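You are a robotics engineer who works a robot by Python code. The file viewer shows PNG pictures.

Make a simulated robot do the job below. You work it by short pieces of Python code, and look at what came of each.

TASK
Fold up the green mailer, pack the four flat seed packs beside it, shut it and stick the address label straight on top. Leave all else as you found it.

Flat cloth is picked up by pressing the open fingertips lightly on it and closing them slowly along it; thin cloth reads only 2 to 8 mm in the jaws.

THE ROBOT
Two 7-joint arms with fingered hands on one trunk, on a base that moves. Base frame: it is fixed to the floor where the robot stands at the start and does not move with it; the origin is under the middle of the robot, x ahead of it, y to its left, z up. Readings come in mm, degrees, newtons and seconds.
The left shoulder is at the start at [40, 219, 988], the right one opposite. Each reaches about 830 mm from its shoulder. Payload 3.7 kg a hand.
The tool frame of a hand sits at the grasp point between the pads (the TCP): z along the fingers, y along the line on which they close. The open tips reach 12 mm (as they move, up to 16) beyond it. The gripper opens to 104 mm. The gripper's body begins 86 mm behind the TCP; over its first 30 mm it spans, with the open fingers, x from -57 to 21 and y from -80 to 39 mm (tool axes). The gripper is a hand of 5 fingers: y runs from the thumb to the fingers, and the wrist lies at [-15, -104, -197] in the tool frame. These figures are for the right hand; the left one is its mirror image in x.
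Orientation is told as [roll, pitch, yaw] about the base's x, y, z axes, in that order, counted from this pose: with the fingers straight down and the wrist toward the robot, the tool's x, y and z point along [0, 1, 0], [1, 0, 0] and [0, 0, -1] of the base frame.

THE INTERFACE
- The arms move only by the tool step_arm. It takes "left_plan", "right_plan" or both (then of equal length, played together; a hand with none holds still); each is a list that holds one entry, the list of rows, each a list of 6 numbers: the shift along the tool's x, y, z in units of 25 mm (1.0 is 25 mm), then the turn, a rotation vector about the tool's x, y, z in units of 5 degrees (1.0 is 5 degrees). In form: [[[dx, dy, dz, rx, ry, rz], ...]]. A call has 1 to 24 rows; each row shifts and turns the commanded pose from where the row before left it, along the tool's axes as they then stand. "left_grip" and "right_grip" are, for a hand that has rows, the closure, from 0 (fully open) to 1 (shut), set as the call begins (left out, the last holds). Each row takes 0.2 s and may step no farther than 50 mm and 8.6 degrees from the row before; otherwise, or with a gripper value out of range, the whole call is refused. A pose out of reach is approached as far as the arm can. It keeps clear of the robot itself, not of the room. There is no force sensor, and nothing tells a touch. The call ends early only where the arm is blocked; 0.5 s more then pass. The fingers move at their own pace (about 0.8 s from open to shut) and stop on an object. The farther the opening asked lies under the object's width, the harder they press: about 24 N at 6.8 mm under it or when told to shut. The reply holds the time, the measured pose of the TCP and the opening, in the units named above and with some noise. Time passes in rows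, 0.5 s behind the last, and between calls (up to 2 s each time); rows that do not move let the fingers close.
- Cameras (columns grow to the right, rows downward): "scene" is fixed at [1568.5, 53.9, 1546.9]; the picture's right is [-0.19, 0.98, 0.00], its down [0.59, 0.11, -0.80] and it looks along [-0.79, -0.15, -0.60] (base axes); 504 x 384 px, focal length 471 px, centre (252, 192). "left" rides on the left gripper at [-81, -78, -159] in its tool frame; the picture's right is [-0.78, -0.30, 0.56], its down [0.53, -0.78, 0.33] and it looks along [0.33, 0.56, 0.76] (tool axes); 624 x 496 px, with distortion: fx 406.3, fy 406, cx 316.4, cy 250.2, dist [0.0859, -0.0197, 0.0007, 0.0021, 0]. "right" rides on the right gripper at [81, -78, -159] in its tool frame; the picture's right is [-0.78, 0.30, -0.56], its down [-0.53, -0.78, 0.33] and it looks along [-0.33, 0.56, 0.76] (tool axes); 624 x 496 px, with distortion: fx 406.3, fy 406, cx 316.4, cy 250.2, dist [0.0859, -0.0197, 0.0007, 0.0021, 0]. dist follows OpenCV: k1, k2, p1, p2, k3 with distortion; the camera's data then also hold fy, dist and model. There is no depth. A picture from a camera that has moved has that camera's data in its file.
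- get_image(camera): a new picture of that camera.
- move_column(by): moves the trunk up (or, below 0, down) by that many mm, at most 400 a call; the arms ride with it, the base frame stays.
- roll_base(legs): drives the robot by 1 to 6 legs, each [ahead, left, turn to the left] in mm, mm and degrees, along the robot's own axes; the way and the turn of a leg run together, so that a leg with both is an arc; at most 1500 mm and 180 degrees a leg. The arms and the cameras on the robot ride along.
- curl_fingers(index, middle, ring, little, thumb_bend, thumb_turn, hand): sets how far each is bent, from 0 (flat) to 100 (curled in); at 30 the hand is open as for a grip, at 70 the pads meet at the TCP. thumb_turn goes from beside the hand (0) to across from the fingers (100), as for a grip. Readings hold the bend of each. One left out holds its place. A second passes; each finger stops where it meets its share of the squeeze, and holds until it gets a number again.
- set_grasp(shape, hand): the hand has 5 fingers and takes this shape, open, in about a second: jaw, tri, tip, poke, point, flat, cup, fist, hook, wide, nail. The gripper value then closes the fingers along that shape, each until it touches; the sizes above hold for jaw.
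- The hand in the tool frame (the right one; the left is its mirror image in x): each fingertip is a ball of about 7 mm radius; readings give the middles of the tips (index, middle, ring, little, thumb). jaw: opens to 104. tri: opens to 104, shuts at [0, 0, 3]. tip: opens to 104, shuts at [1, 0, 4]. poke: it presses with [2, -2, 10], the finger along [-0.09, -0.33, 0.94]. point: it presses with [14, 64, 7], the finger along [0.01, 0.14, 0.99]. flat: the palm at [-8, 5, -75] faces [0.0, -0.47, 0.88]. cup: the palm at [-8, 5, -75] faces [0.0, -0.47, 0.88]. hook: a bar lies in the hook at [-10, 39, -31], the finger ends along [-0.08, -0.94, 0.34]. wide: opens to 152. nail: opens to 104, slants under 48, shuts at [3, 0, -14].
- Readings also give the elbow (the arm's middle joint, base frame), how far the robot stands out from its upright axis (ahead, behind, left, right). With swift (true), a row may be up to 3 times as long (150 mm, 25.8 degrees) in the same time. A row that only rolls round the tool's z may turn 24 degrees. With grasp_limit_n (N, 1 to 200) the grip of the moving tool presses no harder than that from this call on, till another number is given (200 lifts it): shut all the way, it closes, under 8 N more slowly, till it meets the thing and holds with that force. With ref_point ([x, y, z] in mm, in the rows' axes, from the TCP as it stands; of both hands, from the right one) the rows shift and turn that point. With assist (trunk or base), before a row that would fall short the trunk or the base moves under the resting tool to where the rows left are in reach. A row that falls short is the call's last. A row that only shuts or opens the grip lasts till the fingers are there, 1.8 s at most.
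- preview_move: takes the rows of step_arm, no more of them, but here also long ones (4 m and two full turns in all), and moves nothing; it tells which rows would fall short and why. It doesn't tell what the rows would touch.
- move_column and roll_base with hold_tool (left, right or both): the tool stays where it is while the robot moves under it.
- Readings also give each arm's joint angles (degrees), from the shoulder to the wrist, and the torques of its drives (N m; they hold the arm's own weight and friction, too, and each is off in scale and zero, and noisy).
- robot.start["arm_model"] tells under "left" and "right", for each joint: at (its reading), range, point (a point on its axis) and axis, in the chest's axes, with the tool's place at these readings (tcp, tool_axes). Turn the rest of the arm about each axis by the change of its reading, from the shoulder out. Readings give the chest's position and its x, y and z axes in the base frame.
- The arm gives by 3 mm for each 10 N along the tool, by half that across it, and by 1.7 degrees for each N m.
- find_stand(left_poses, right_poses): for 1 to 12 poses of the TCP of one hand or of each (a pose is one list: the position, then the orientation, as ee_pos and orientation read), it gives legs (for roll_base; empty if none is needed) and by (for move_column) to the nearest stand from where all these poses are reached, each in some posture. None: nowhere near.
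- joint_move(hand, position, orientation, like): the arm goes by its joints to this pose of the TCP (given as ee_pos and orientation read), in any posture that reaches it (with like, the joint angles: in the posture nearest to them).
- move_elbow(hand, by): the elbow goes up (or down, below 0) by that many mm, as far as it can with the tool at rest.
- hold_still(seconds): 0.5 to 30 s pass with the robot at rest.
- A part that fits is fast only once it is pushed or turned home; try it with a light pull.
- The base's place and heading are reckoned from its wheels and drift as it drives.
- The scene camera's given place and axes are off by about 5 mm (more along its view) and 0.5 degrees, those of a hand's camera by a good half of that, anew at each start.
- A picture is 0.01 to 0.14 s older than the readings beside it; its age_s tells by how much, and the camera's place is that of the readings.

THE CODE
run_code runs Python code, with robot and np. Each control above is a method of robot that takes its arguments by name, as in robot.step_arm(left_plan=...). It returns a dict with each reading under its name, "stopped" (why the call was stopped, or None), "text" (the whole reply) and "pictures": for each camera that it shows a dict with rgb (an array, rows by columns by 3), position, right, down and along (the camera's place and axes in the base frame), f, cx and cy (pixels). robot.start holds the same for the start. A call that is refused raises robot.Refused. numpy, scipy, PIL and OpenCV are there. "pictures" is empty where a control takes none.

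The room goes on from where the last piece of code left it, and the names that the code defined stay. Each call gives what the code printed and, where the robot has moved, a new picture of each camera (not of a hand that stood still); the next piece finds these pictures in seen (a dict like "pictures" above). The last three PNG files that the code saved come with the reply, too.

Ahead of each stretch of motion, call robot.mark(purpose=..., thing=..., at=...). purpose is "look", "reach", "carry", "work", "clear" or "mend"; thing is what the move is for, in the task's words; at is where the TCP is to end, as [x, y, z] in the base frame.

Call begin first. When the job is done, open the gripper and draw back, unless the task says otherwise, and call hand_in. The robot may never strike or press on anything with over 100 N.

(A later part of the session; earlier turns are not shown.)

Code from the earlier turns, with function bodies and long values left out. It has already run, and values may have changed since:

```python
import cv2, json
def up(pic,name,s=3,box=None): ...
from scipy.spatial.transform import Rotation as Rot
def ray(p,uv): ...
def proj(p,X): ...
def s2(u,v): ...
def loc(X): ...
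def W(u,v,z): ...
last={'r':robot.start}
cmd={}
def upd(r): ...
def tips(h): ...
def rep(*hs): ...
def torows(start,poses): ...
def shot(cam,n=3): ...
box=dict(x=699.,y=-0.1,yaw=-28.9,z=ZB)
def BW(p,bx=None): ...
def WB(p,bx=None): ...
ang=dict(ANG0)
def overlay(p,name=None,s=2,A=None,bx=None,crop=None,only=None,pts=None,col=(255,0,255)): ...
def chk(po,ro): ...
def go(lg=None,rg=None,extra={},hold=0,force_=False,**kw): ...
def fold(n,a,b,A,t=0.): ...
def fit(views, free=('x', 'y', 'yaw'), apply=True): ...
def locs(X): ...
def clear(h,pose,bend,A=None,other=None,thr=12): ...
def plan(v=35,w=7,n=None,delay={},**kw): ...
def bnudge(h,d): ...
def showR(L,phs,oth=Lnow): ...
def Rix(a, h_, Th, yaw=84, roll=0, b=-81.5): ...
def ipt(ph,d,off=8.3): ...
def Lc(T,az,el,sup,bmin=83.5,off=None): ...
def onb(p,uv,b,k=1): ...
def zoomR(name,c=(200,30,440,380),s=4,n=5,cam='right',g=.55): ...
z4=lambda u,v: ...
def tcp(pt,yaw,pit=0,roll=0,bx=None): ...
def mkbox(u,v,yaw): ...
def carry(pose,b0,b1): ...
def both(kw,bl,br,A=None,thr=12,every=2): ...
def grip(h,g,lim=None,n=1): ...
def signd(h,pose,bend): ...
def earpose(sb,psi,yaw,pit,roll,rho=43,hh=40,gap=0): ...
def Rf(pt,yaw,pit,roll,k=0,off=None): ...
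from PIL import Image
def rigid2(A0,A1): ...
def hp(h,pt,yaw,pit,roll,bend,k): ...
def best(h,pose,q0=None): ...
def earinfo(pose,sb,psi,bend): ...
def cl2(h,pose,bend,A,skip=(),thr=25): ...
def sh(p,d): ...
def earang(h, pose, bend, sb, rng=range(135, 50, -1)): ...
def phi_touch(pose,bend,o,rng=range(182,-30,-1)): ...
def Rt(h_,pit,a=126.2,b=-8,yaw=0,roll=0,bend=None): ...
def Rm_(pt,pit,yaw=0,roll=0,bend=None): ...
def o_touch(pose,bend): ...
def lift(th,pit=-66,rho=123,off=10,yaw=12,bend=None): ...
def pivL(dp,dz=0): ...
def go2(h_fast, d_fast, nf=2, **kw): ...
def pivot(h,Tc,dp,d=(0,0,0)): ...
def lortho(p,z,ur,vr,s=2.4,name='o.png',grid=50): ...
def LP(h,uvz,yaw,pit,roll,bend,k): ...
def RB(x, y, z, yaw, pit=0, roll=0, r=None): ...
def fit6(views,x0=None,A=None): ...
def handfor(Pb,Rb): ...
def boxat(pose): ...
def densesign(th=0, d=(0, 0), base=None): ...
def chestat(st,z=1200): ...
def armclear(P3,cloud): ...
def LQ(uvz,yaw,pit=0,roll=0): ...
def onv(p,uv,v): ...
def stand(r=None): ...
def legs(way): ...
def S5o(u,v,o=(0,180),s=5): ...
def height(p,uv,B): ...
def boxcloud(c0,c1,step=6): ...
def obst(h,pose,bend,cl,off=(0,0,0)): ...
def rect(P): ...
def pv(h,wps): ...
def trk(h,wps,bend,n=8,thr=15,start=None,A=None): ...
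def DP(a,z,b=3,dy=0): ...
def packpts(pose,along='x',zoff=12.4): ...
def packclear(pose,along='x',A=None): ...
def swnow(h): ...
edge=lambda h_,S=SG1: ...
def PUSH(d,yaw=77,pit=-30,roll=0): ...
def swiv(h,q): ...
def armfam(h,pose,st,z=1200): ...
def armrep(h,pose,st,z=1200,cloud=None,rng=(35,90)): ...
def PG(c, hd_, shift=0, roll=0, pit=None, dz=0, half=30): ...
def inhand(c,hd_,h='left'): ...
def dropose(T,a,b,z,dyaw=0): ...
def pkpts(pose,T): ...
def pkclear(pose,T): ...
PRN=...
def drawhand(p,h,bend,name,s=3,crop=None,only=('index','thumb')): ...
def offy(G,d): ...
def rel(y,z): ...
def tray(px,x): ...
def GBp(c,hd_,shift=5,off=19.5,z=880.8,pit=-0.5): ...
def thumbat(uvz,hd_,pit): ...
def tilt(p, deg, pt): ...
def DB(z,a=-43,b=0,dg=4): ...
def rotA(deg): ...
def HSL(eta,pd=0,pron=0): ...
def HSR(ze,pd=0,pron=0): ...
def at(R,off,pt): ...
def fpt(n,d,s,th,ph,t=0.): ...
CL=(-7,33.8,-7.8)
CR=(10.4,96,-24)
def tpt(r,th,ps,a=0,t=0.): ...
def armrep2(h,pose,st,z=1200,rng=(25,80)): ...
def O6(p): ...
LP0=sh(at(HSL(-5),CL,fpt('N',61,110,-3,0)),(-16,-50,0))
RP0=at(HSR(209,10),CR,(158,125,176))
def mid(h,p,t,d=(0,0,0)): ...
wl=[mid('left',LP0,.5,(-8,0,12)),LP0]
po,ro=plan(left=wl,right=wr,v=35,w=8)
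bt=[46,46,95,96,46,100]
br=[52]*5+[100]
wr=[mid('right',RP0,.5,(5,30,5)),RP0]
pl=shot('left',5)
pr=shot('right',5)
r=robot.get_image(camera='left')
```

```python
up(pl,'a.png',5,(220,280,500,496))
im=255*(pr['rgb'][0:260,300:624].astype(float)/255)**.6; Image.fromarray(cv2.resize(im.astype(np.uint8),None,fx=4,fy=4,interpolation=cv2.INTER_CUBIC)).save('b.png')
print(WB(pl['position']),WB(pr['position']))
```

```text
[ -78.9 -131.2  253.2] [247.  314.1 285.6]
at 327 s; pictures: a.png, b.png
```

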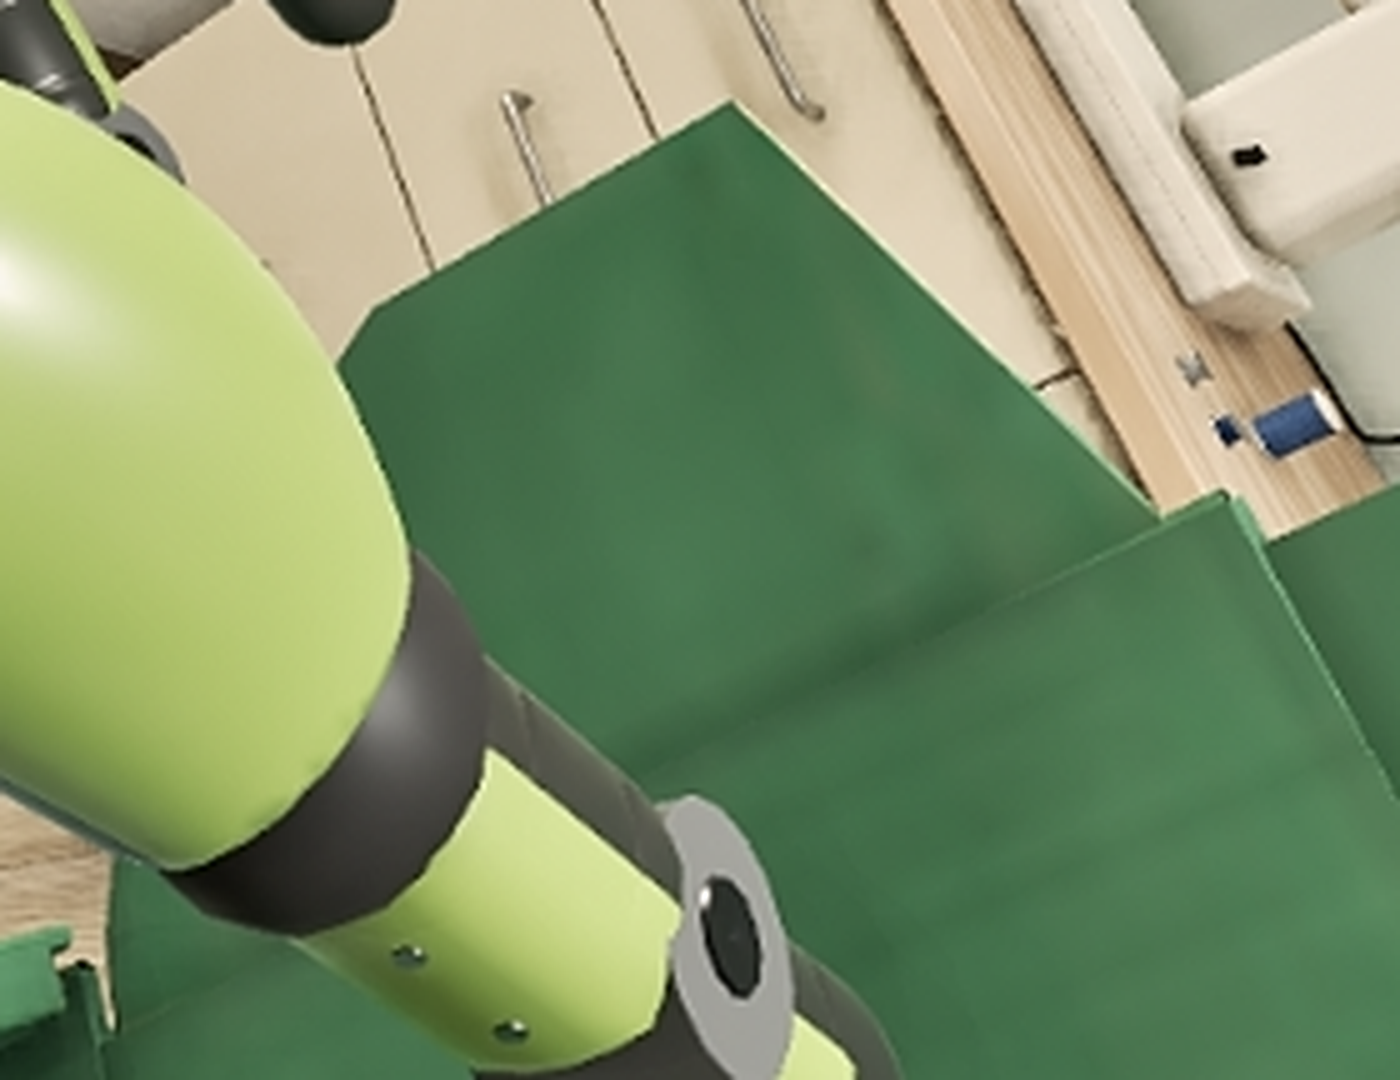

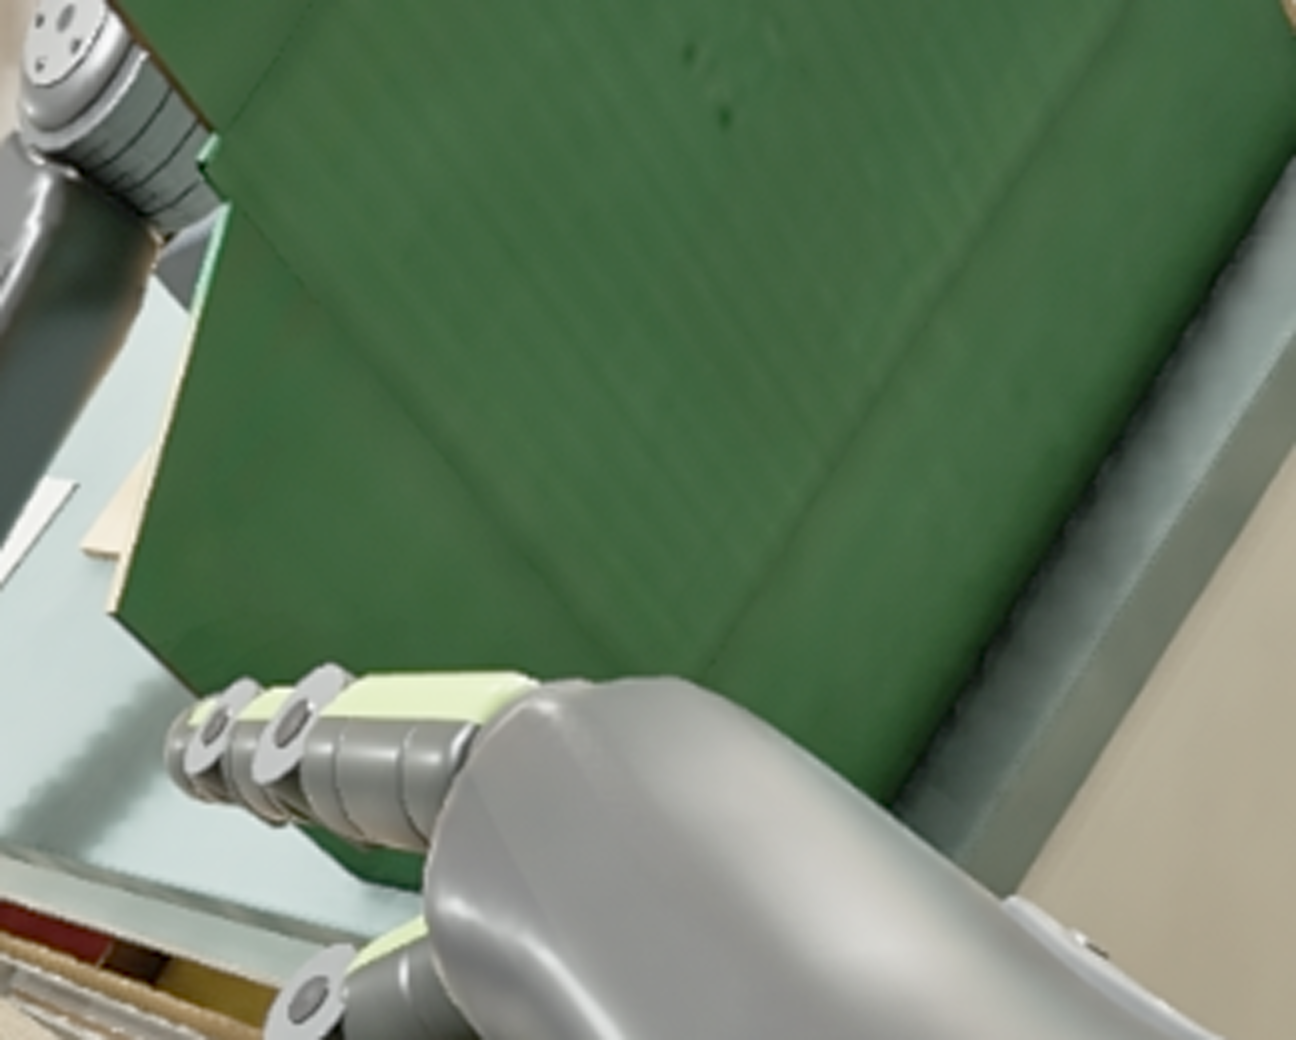

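```python
Z=lambda u,v,o,s:(o[0]+(u+.5)/s-.5,o[1]+(v+.5)/s-.5)
oL=(220,280); oR=(300,0)
vL=[('d',-165,260,Z(731,100,oL,5)),('d',-165,206,Z(375,310,oL,5)),('d',-104.3,280,Z(1160,520,oL,5)),('lid',-104.3,287,Z(1228,495,oL,5)),('d',-104.3,144,Z(115,1030,oL,5)),('o',-184.3,74.5,Z(68,930,oL,5))]
vR=[('d',165,260,Z(112,611,oR,4)),('d',165,206,Z(355,878,oR,4)),('d',104.3,280,Z(227,205,oR,4)),('lid',104.3,287,Z(203,165,oR,4))]
b1,A1=fit([(pl,vL),(pr,vR)],('x','y','yaw','lid'),apply=False)
b2,A2=fit([(pl,vL),(pr,vR)],('x','y','lid'),apply=False)
b3,A3=fit([(pl,vL)],('x','y','lid'),apply=False)
b4,A4=fit([(pr,vR)],('x','y'),apply=False)
def onplane(p,uv,b,bx=None):
    o,v=ray(p,uv); o2=WB(o,bx); v2=WB(o+v,bx)-o2; return o2+v2*(b-o2[1])/v2[1]
for p,vv in ((pl,vL),(pr,vR)):
    for o in vv: 
        m=fold(o[0],o[1],o[2],A2,-1.2); print(o[:3],m,onplane(p,o[3],m[1],b2)-m)
```

```text
res [ -1.7  -6.7  -4.5  -4.1   3.2  -0.6   3.1  -1.9   0.8   1.    4.7   1.1   1.6   4.8  -6.  -12.6   2.1   2.3   0.6   3.2]
{'x': 1116.2, 'y': -624.2, 'yaw': -118.1, 'lid': -1.6} local [ 667.6 -344.1] -89.3
res [  4.   -4.8  -0.1  -4.5   5.5  -1.4   5.1  -2.4  -1.6  -0.1   2.9  -0.1  -2.    4.8 -13.7 -14.3   1.6   3.    0.7   3.8]
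{'x': 1112.7, 'y': -617.3, 'lid': -5.6} local [ 661.2 -339.8] -91.9
res [-0.3 -6.  -2.8 -3.7  2.9 -0.1  2.9 -1.4 -0.3  1.6  4.2  1.5]
{'x': 1112.9, 'y': -618.5, 'lid': -1.5} local [ 661.9 -340.8] -91.9
res [ -0.1   2.1  -8.5 -15.8   2.6   0.1   1.2   0.9]
{'x': 1121.1, 'y': -620.4} local [ 670.  -338.4] -91.9
('d', -165, 260) [-165.    83.8  184.9] [ 1.3  0.  -3.4]
('d', -165, 206) [-165.    78.6  131.1] [ 2.6  0.  -1. ]
('d', -104.3, 280) [-104.3   86.8  204.7] [-0.4 -0.  -2.7]
('lid', -104.3, 287) [-104.3   87.5  211.6] [ 0.   0.  -2.8]
('d', -104.3, 144) [-104.3   73.6   69.3] [0.5 0.  1.1]
('o', -184.3, 74.5) [-115.    74.5   68.1] [-0.6  0.  -2.2]
('d', 165, 260) [165.   84.9 184.7] [-3.1  0.   0.6]
('d', 165, 206) [165.   79.6 131. ] [  1.2  -0.  -16.6]
('d', 104.3, 280) [104.3  86.8 204.7] [-0.5  0.   1.9]
('lid', 104.3, 287) [104.3  87.5 211.6] [-1.2 -0.   1.6]
at 327 s; pictures: none, as the robot has not moved
```

```python
plA,prA,vLA,vRA=pl,pr,vL,vR
box.update(x=1113.2,y=-618.5); ang.update(lid=-3,dN=0,dF=0)
LP1=sh(at(HSL(-5),CL,fpt('N',60,106,-3,0)),(-14,-28,0)); RP1=at(HSR(209,10),CR,(156,108,172))
go(left=[LP1],right=[RP1],v=14,extra={'grasp_limit_n':200})
r=upd(robot.curl_fingers(ring=3,little=3,thumb_bend=8,hand='left')); print(r['left_bend'])
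r=upd(robot.curl_fingers(index=0,hand='right'))
rep(); print(r['left_fingertips'],r['right_fingertips']); print(WB(tips('left')),WB(tips('right')))
pl=shot('left',5); pr=shot('right',5); overlay(pl,'a.png',2); overlay(pr,'b.png',2)
```

```text
[46.0, 46.0, 28.0, 47.0, 0.0, 99.0]
left P [1234.3 -523.7 1031.4] err [-0.4 -0.4  0.9] [ 0.4 -0.2 -0.1] gap 99.4 bend [46.0, 46.0, 12.0, 22.0, 0.0, 99.0] 
   q [34.4, 28.4, -21.0, 75.9, 105.3, -30.0, 22.7] elbow [764.9, -644.6, 972.4]
right P [1101.8 -905.9 1030.2] err [ 1.  -2.2  0.7] [ 0.  -0.2  0.3] gap 108.7 bend [0.0, 100.0, 100.0, 100.0, 62.0, 99.0] 
   q [18.7, 36.6, -22.1, 113.2, 115.5, -73.6, 25.2] elbow [1204.7, -1279.4, 959.7]
t 330.5 chest [837.9, -1059.7, 1198.5] base [837.5, -1062.5, 40.5]
[[-6.3, 38.0, 3.6], [11.0, 38.1, 4.2], [30.9, 84.0, -13.3], [49.1, 64.4, -26.7], [-0.5, -75.0, -5.2]] [[12.4, 99.4, -27.0], [-10.2, -7.0, -57.2], [-25.7, -9.7, -63.6], [-36.9, -10.0, -67.2], [0.8, -20.7, 2.8]]
[[-180.8   62.7  174.7]
 [-181.    63.3  157.4]
 [-228.4   49.9  137.8]
 [-210.2   34.8  119.5]
 [ -69.1   43.9  168.1]] [[153.1 110.  175. ]
 [231.1 191.2 166.4]
 [230.2 200.7 152.3]
 [228.7 206.  141.9]
 [272.4 144.4 169. ]]
at 330 s; pictures: scene, right, left, a.png, b.png
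```

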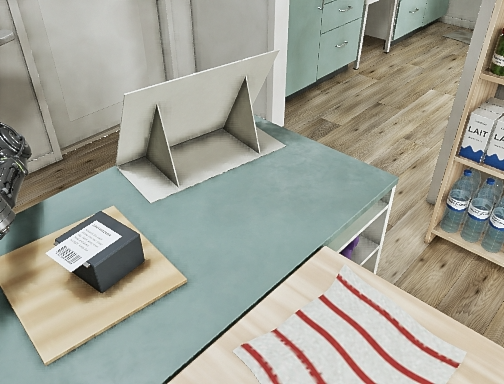

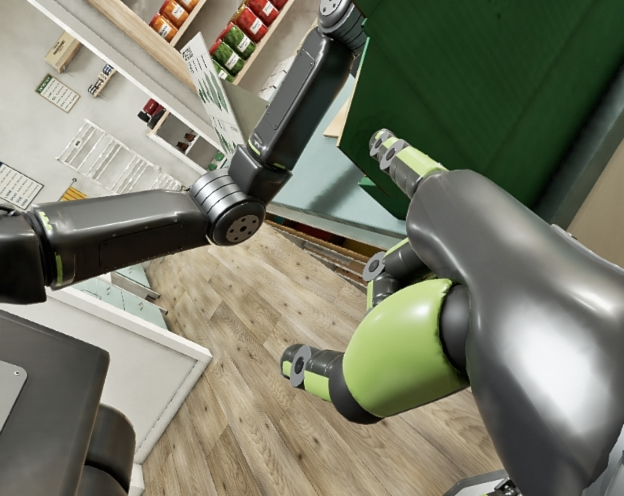

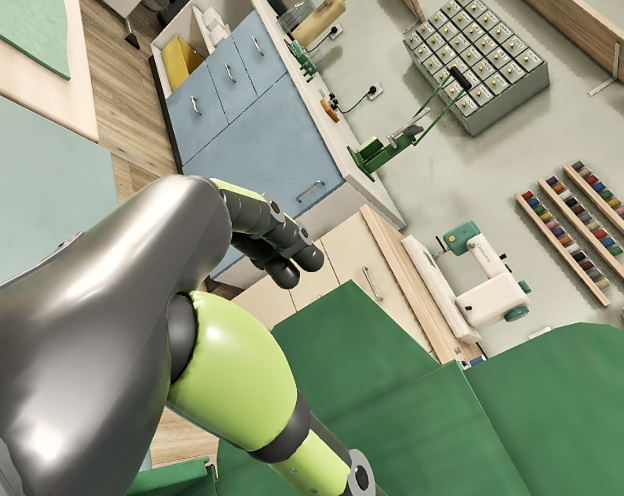

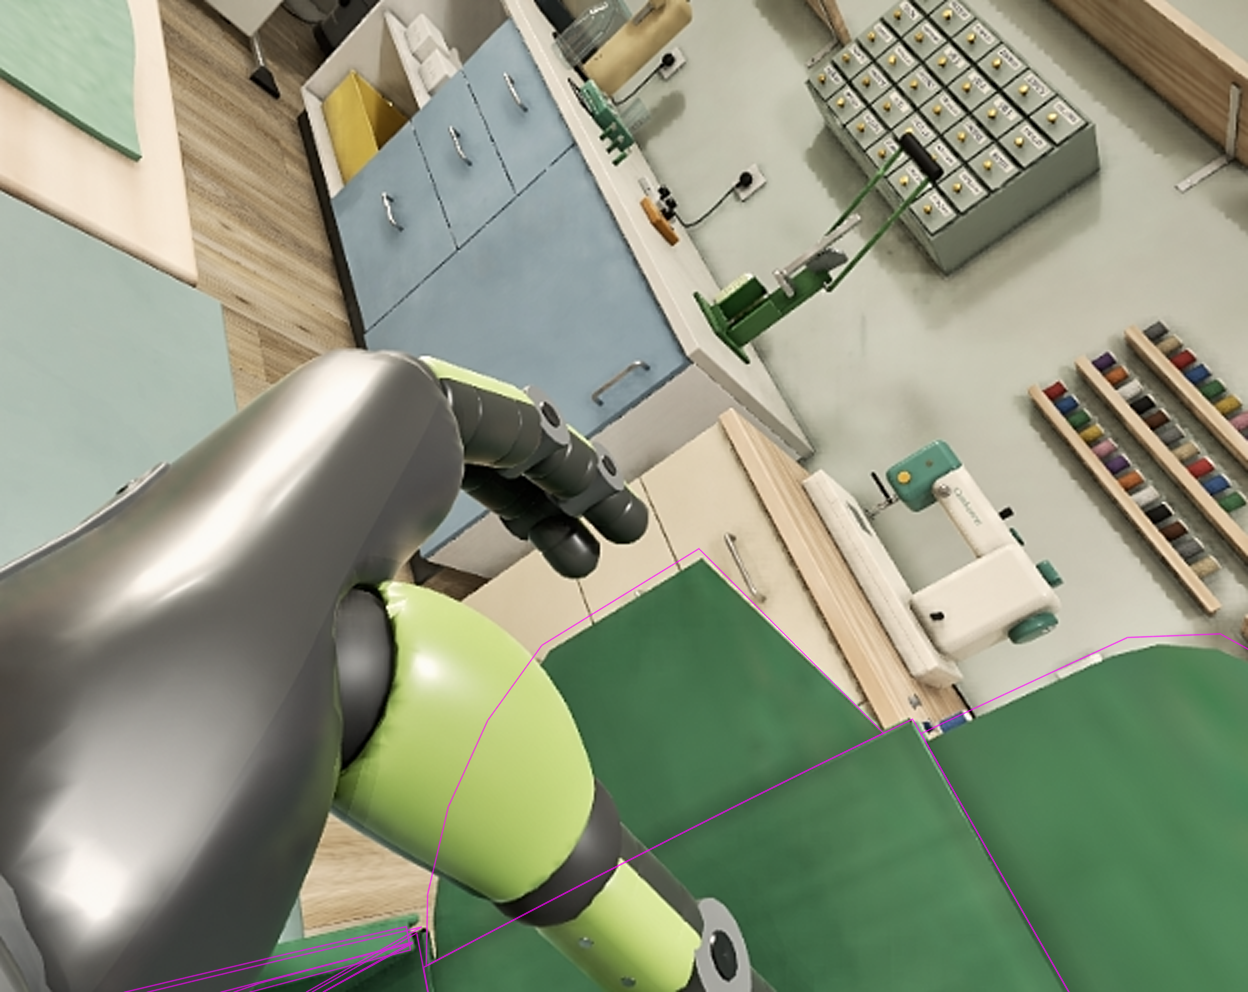

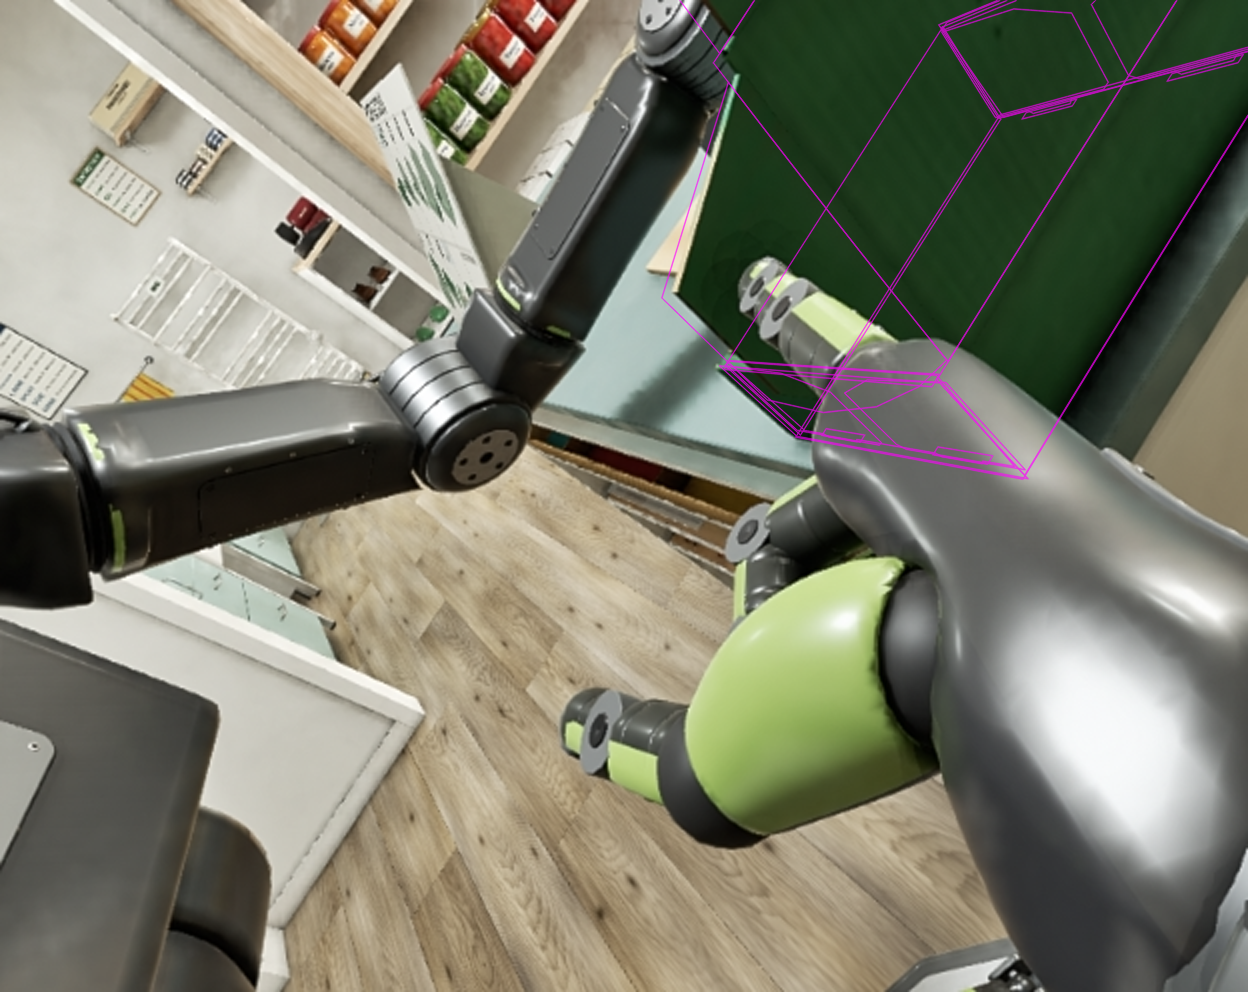

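```python
def tri(views):
    A=np.zeros((3,3)); b=np.zeros(3)
    for p,uv in views:
        o,v=ray(p,uv); v=v/np.linalg.norm(v); M=np.eye(3)-np.outer(v,v); A+=M; b+=M@o
    return np.linalg.solve(A,b)
def corner(p,uv,w=4):
    g=cv2.cvtColor(p['rgb'],cv2.COLOR_RGB2GRAY); c=cv2.cornerSubPix(g,np.array([[uv]],np.float32),(w,w),(-1,-1),(3,40,.01)); return c[0,0]
for nm_,(pa,ua),(pb,ub) in (('dN top',(plA,vLA[0][3]),(pl,s2(701,559))),('lidN',(plA,vLA[3][3]),(pl,s2(913,719))),('crN',(plA,vLA[2][3]),(pl,s2(883,729))),('dF top',(prA,vRA[0][3]),(pr,s2(677,290))),('crF',(prA,vRA[2][3]),(pr,s2(737,77)))):
    ca,cb=corner(pa,ua),corner(pb,ub); print(nm_,np.round(ua,1),ca,np.round(ub,1),cb,WB(tri([(pa,ca),(pb,cb)])),[onplane(pb,cb,b_) for b_ in (78,82)])
for h,p in (('left',pl),('right',pr)): print(proj(p,tips(h)[:1])*2)
print(last['r']['left_bend'])
```

```text
dN top [365.8 299.6] [365.5 299.5] [350.2 279.2] [350.4 278.5] [-167.1   88.8  180.2] [array([-162.1,   78. ,  185. ]), array([-163.9,   82. ,  183.6])]
lidN [465.2 378.6] [464.2 377.1] [456.2 359.2] [454.4 358.3] [-105.4   83.2  210.3] [array([-104.6,   78. ,  212.2]), array([-105.2,   82. ,  211.4])]
crN [451.6 383.6] [451.9 383.3] [441.2 364.2] [442.1 364.5] [-104.8   79.2  204.8] [array([-104.5,   78. ,  206.2]), array([-105.1,   82. ,  205.2])]
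dF top [327.6 152.4] [327.2 153.4] [338.2 144.8] [337.2 146.6] [147.4  43.4 166.9] [array([161.1,  78. , 181.9]), array([162.6,  82. , 183.8])]
crF [356.4  50.9] [356.8  50.4] [368.2  38.2] [368.7  36.4] [ 80.5  50.1 193.9] [array([ 99.2,  78. , 203.5]), array([101.9,  82. , 204.9])]
[[615.  505.8]]
[[767.  281.9]]
[46.0, 46.0, 12.0, 22.0, 0.0, 99.0]
at 330 s; pictures: none, as the robot has not moved
```

```python
ang['lid']=-3.5
CL=np.array([-6.3,32.6,-8.3]); TH=np.array([-0.5,-75,-5.2]); CR=np.array([12.4,99.4,-27.])
def LF(th,ph,pd=0,c=1.2,eta=None,s=105):
    E=fpt('N',59,s,th,ph,-1.2)+[c,0,0]
    if eta is None:
        bl=fold('lid',-60,143+s-6,{**ang,'lid':th},-1.2)[1]-10.5
        eta=min(np.arange(-12,14.1,.25),key=lambda e:abs(WB(at(HSL(e),CL,E)[0]+HSL(e)@TH)[1]-bl))
    return at(HSL(eta,pd),CL,E),eta
def RF(th,ph,pd=10,ze=209,s=105): return at(HSR(ze,pd),CR,fpt('F',52-8*min(ph,98)/98,s,th,ph,-8.7))
print([ (ph,LF(5,ph)[1]) for ph in (4,15,30,45,60)],LF(-3.5,0)[1])
Ls=LF(-3.5,0,c=-1.5)[0]; Rs=sh(RF(-3.5,0),(0,3,0))
robot.mark(purpose='reach',thing='dust flaps of the mailer lid',at=[float(x) for x in Ls[0]])
go(left=[sh(Ls,(-8,-8,0)),sh(Ls,(-4,0,0)),Ls],right=[Rs],v=10)
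rep(); print(WB(tips('left')),WB(tips('right'))[0])
pl=shot('left',5); pr=shot('right',5); overlay(pl,'a.png',3,crop=(200,170,560,496)); overlay(pr,'b.png',3,crop=(280,0,624,280),only=('lid','dF','tuck','B'))
```

```text
[(4, np.float64(-5.5)), (15, np.float64(0.5)), (30, np.float64(8.25)), (45, np.float64(14.0)), (60, np.float64(14.0))] -8.0
left P [1253.7 -552.5 1031.9] err [ 0.5 -3.7  1.9] [ 0.   0.  -0.3] gap 100.1 bend [45.0, 46.0, 3.0, 3.0, 0.0, 100.0] 
   q [35.8, 25.9, -22.9, 75.3, 104.4, -31.0, 23.0] elbow [782.2, -648.0, 973.8]
right P [1083.5 -899.  1028.8] err [-0.3  0.1  0.9] [ 0.  -0.2  0.3] gap 108.7 bend [0.0, 100.0, 100.0, 100.0, 62.0, 99.0] 
   q [18.1, 35.5, -23.7, 115.5, 113.1, -71.4, 26.8] elbow [1201.6, -1273.1, 954.7]
t 332.0 chest [838.0, -1059.6, 1198.5] base [837.5, -1062.5, 40.5]
[[-166.2   96.7  174.2]
 [-165.6   96.8  157.6]
 [-225.8   80.6  136.1]
 [-206.7   64.4  116.8]
 [ -55.    71.1  169.1]] [156.5  90.8 173.6]
at 332 s; pictures: scene, right, left, a.png, b.png
```

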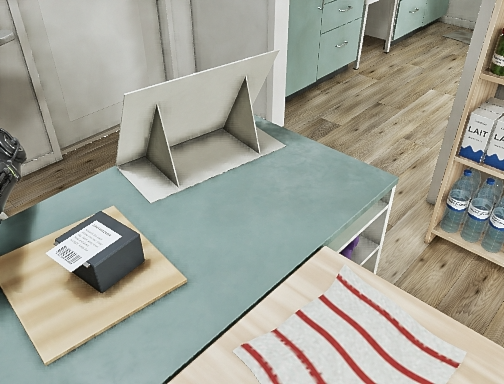

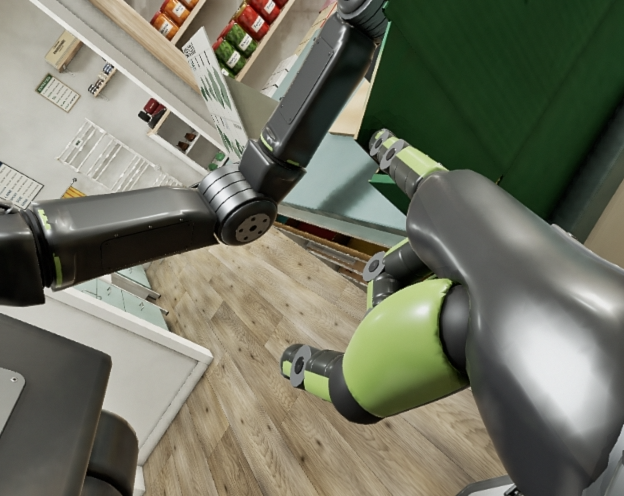

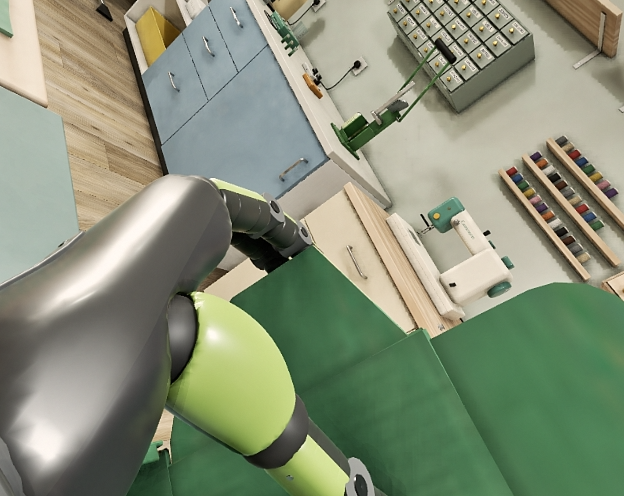

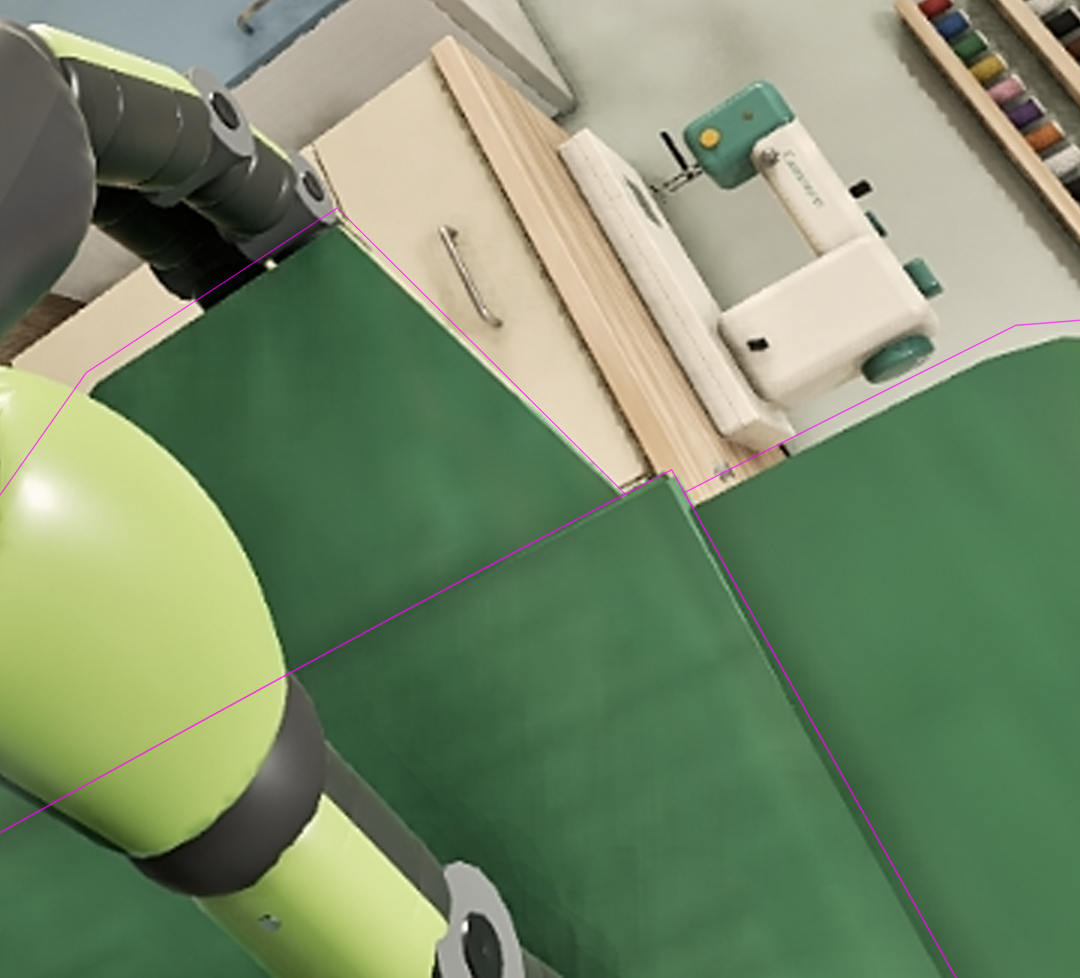

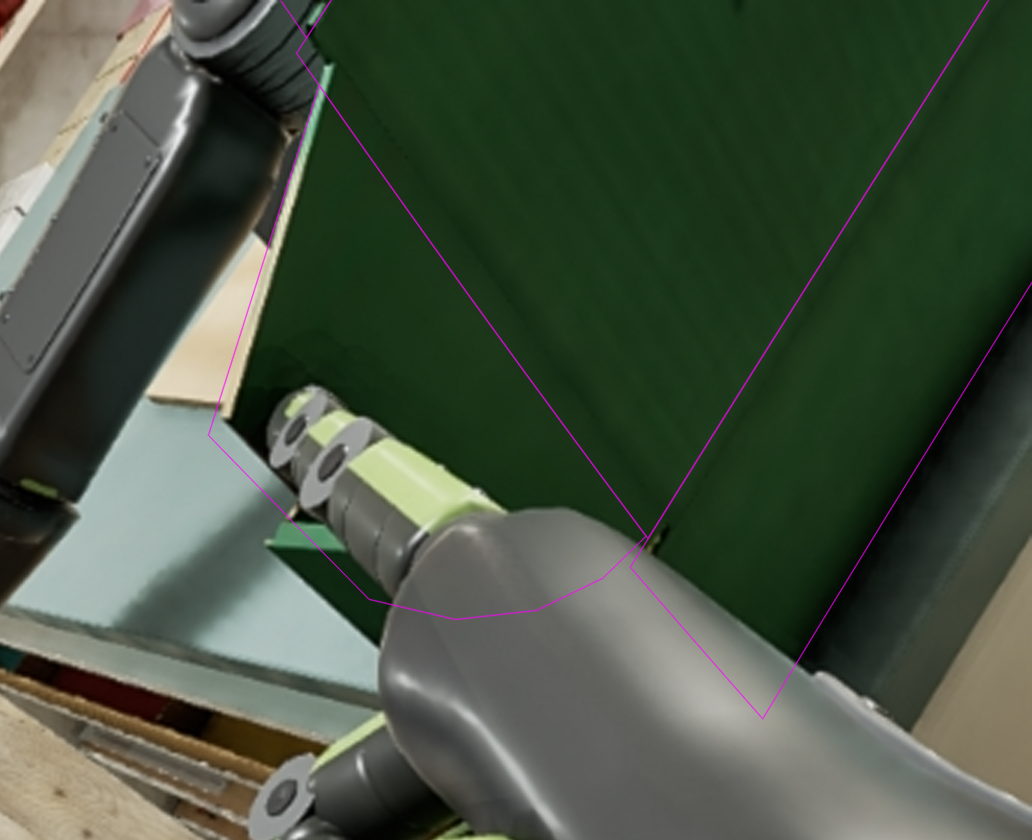

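```python
def RF(th,ph,pd=10,ze=209,s=105): return at(HSR(ze,pd),CR,fpt('F',50-7*min(ph,98)/98,s,th,ph,-8.7))
def both(Ls_,Rs_,extra={},lg=None,rg=None):
    # row-by-row poses for both hands
    ro={'left':torows(cmd['left'],Ls_),'right':torows(cmd['right'],Rs_)}; po={'left':Ls_,'right':Rs_}; n,t=chk(po,ro); assert t==['every row is in reach'],t
    a={h+'_plan':[[list(map(float,x)) for x in ro[h]]] for h in ro}
    if lg is not None: a['left_grip']=lg
    if rg is not None: a['right_grip']=rg
    r=upd(robot.step_arm(**a,**extra)); cmd['left']=Ls_[-1]; cmd['right']=Rs_[-1]; return r
seq=[(-2,0),(1,3),(3.5,7),(5,13),(5,20),(5,27),(5,33),(5,36)]
robot.mark(purpose='work',thing='dust flaps of the mailer lid',at=[float(x) for x in LF(5,98)[0][0]])
both([LF(t,p)[0] for t,p in seq],[RF(t,p) for t,p in seq])
ang.update(lid=5,dN=36,dF=36)
rep(); print(WB(tips('left')),WB(tips('right'))[0])
pl=shot('left',4); pr=shot('right',4); overlay(pl,'a.png',2); overlay(pr,'b.png',3,crop=(280,0,624,280),only=('lid','dF','tuck','B','oF'))
```

```text
left P [1213.7 -538.2 1028.7] err [-0.1 -0.8  1.7] [ 0.1 -0.3 -0.3] gap 99.3 bend [46.0, 46.0, 3.0, 3.0, 0.0, 100.0] 
   q [21.9, 26.1, -17.0, 95.0, 47.7, -18.3, 74.6] elbow [734.8, -687.6, 939.8]
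right P [1046.8 -869.1 1026.9] err [-0.  -1.8  0.5] [ 0.  -0.3  0.2] gap 109.9 bend [0.0, 100.0, 100.0, 100.0, 62.0, 99.0] 
   q [20.0, 30.5, -29.7, 117.1, 106.0, -67.0, 31.1] elbow [1191.8, -1246.0, 942.6]
t 334.1 chest [836.9, -1061.7, 1198.2] base [837.5, -1062.5, 40.5]
[[-159.1   42.1  171.1]
 [-158.6   42.5  154.5]
 [-210.4    7.7  133.2]
 [-187.1   -1.4  113.7]
 [ -45.7   54.2  165.6]] [148.8  45.3 170. ]
at 334 s; pictures: scene, right, left, a.png, b.png
```

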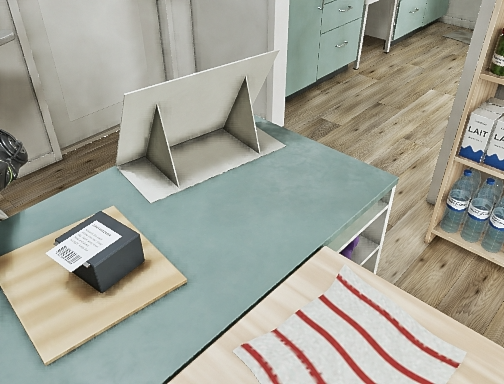

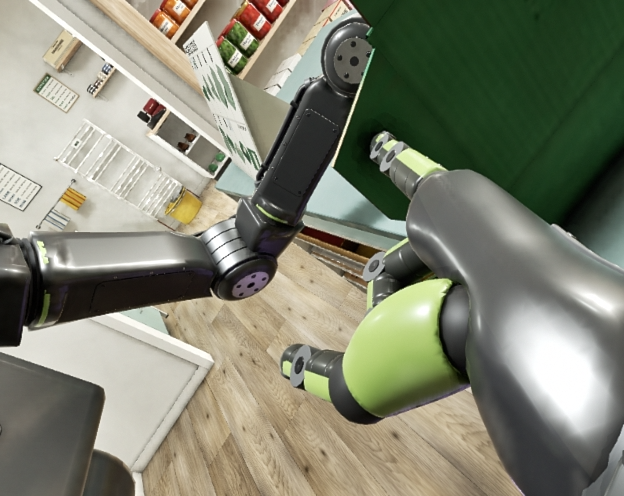

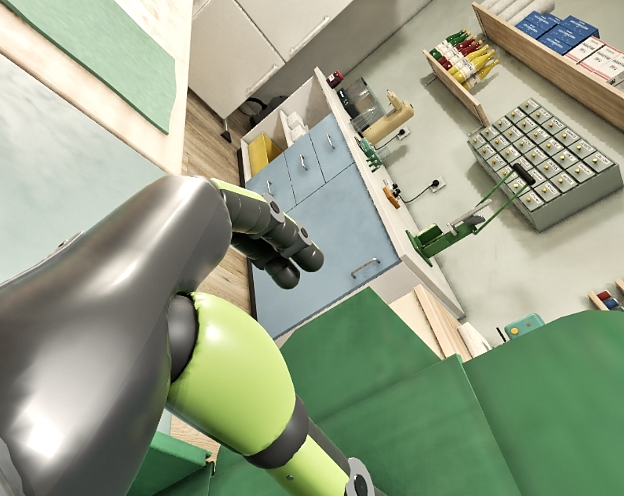

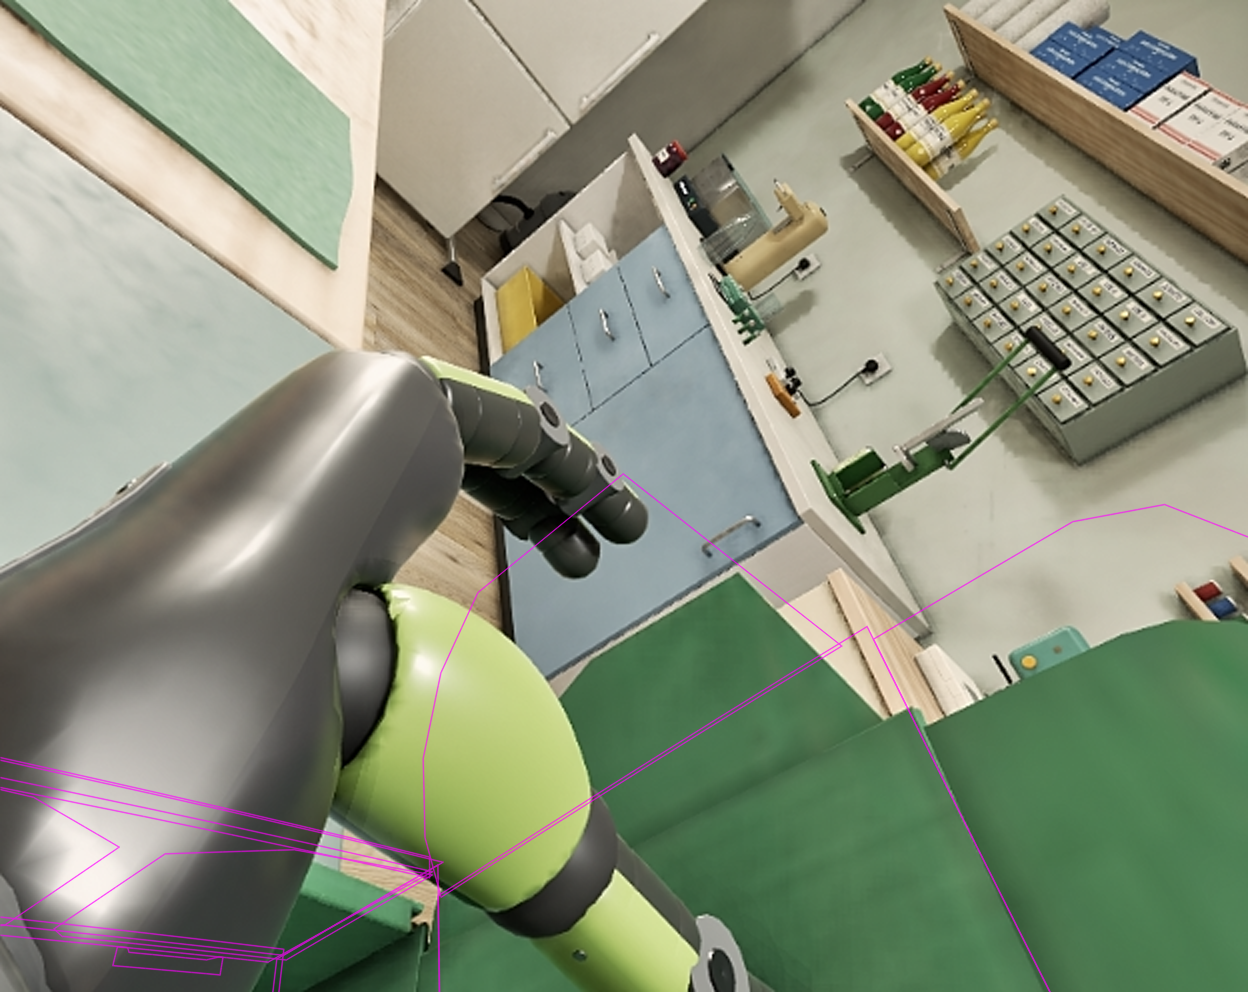

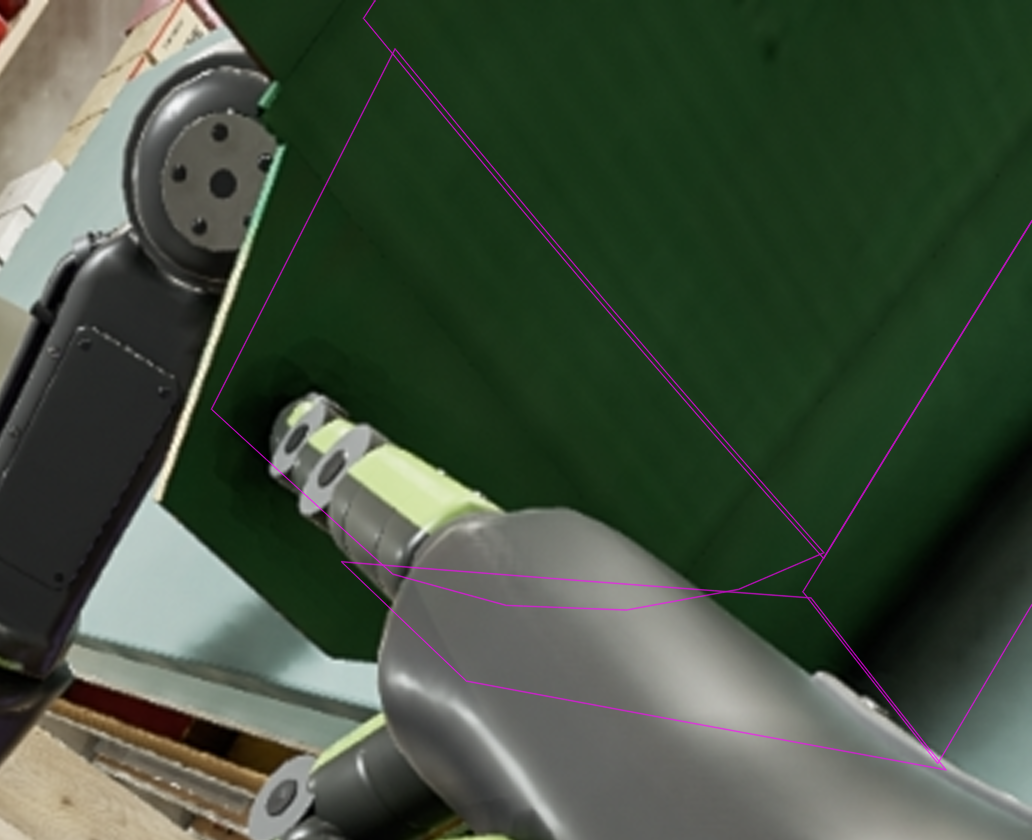

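```python
ang.update(lid=-2,dN=0,dF=0); boxold=dict(box)
Z3=lambda u,v:Z(u,v,(280,0),3)
vL=[('d',-163,259,s2(739,573)),('d',-163,206,s2(592,660)),('d',-104.3,280,s2(884,719)),('lid',-104.3,287,s2(914,708)),('d',-104.3,144,s2(429,948)),('o',-184.3,74.5,s2(420,905))]
vR=[('d',163,259,Z3(160,500)),('d',163,206,Z3(333,658)),('d',104.3,280,Z3(281,145)),('lid',104.3,287,Z3(262,104))]
fit([(pl,vL),(pr,vR)],('x','y','yaw','lid','dF'),apply=True)
overlay(pl,'a.png',2); 
pr2=dict(pr); pr2['rgb']=(255*(pr['rgb']/255.)**.6).astype(np.uint8); overlay(pr2,'b.png',2)
print(locs(BW([(118,75,0),(118,-75,0),(-118,-75,0),(-118,75,0)])),WB(tips('left')),WB(tips('right'))[0])
```

```text
res [ 1.6 -1.7 -0.2 -1.4  2.5 -0.9  2.8 -2.6 -4.1  0.4  2.   1.6  0.4  0.1 -0.2 -0.4  1.2 -0.3 -0.9  2.5]
{'x': 1093.1, 'y': -612.0, 'yaw': -127.7, 'lid': -2.0, 'dF': 0.7} local [ 641.5 -344.6] -98.9
[[ 697.2 -472.8  863.3]
 [ 549.1 -449.5  863.3]
 [ 585.8 -216.4  863.3]
 [ 733.9 -239.7  863.3]] [[-170.2   42.2  171.1]
 [-169.8   42.6  154.5]
 [-216.9    1.6  133.2]
 [-192.7   -4.5  113.7]
 [ -59.1   68.1  165.6]] [134.9  83.  170. ]
at 334 s; pictures: a.png, b.png
```

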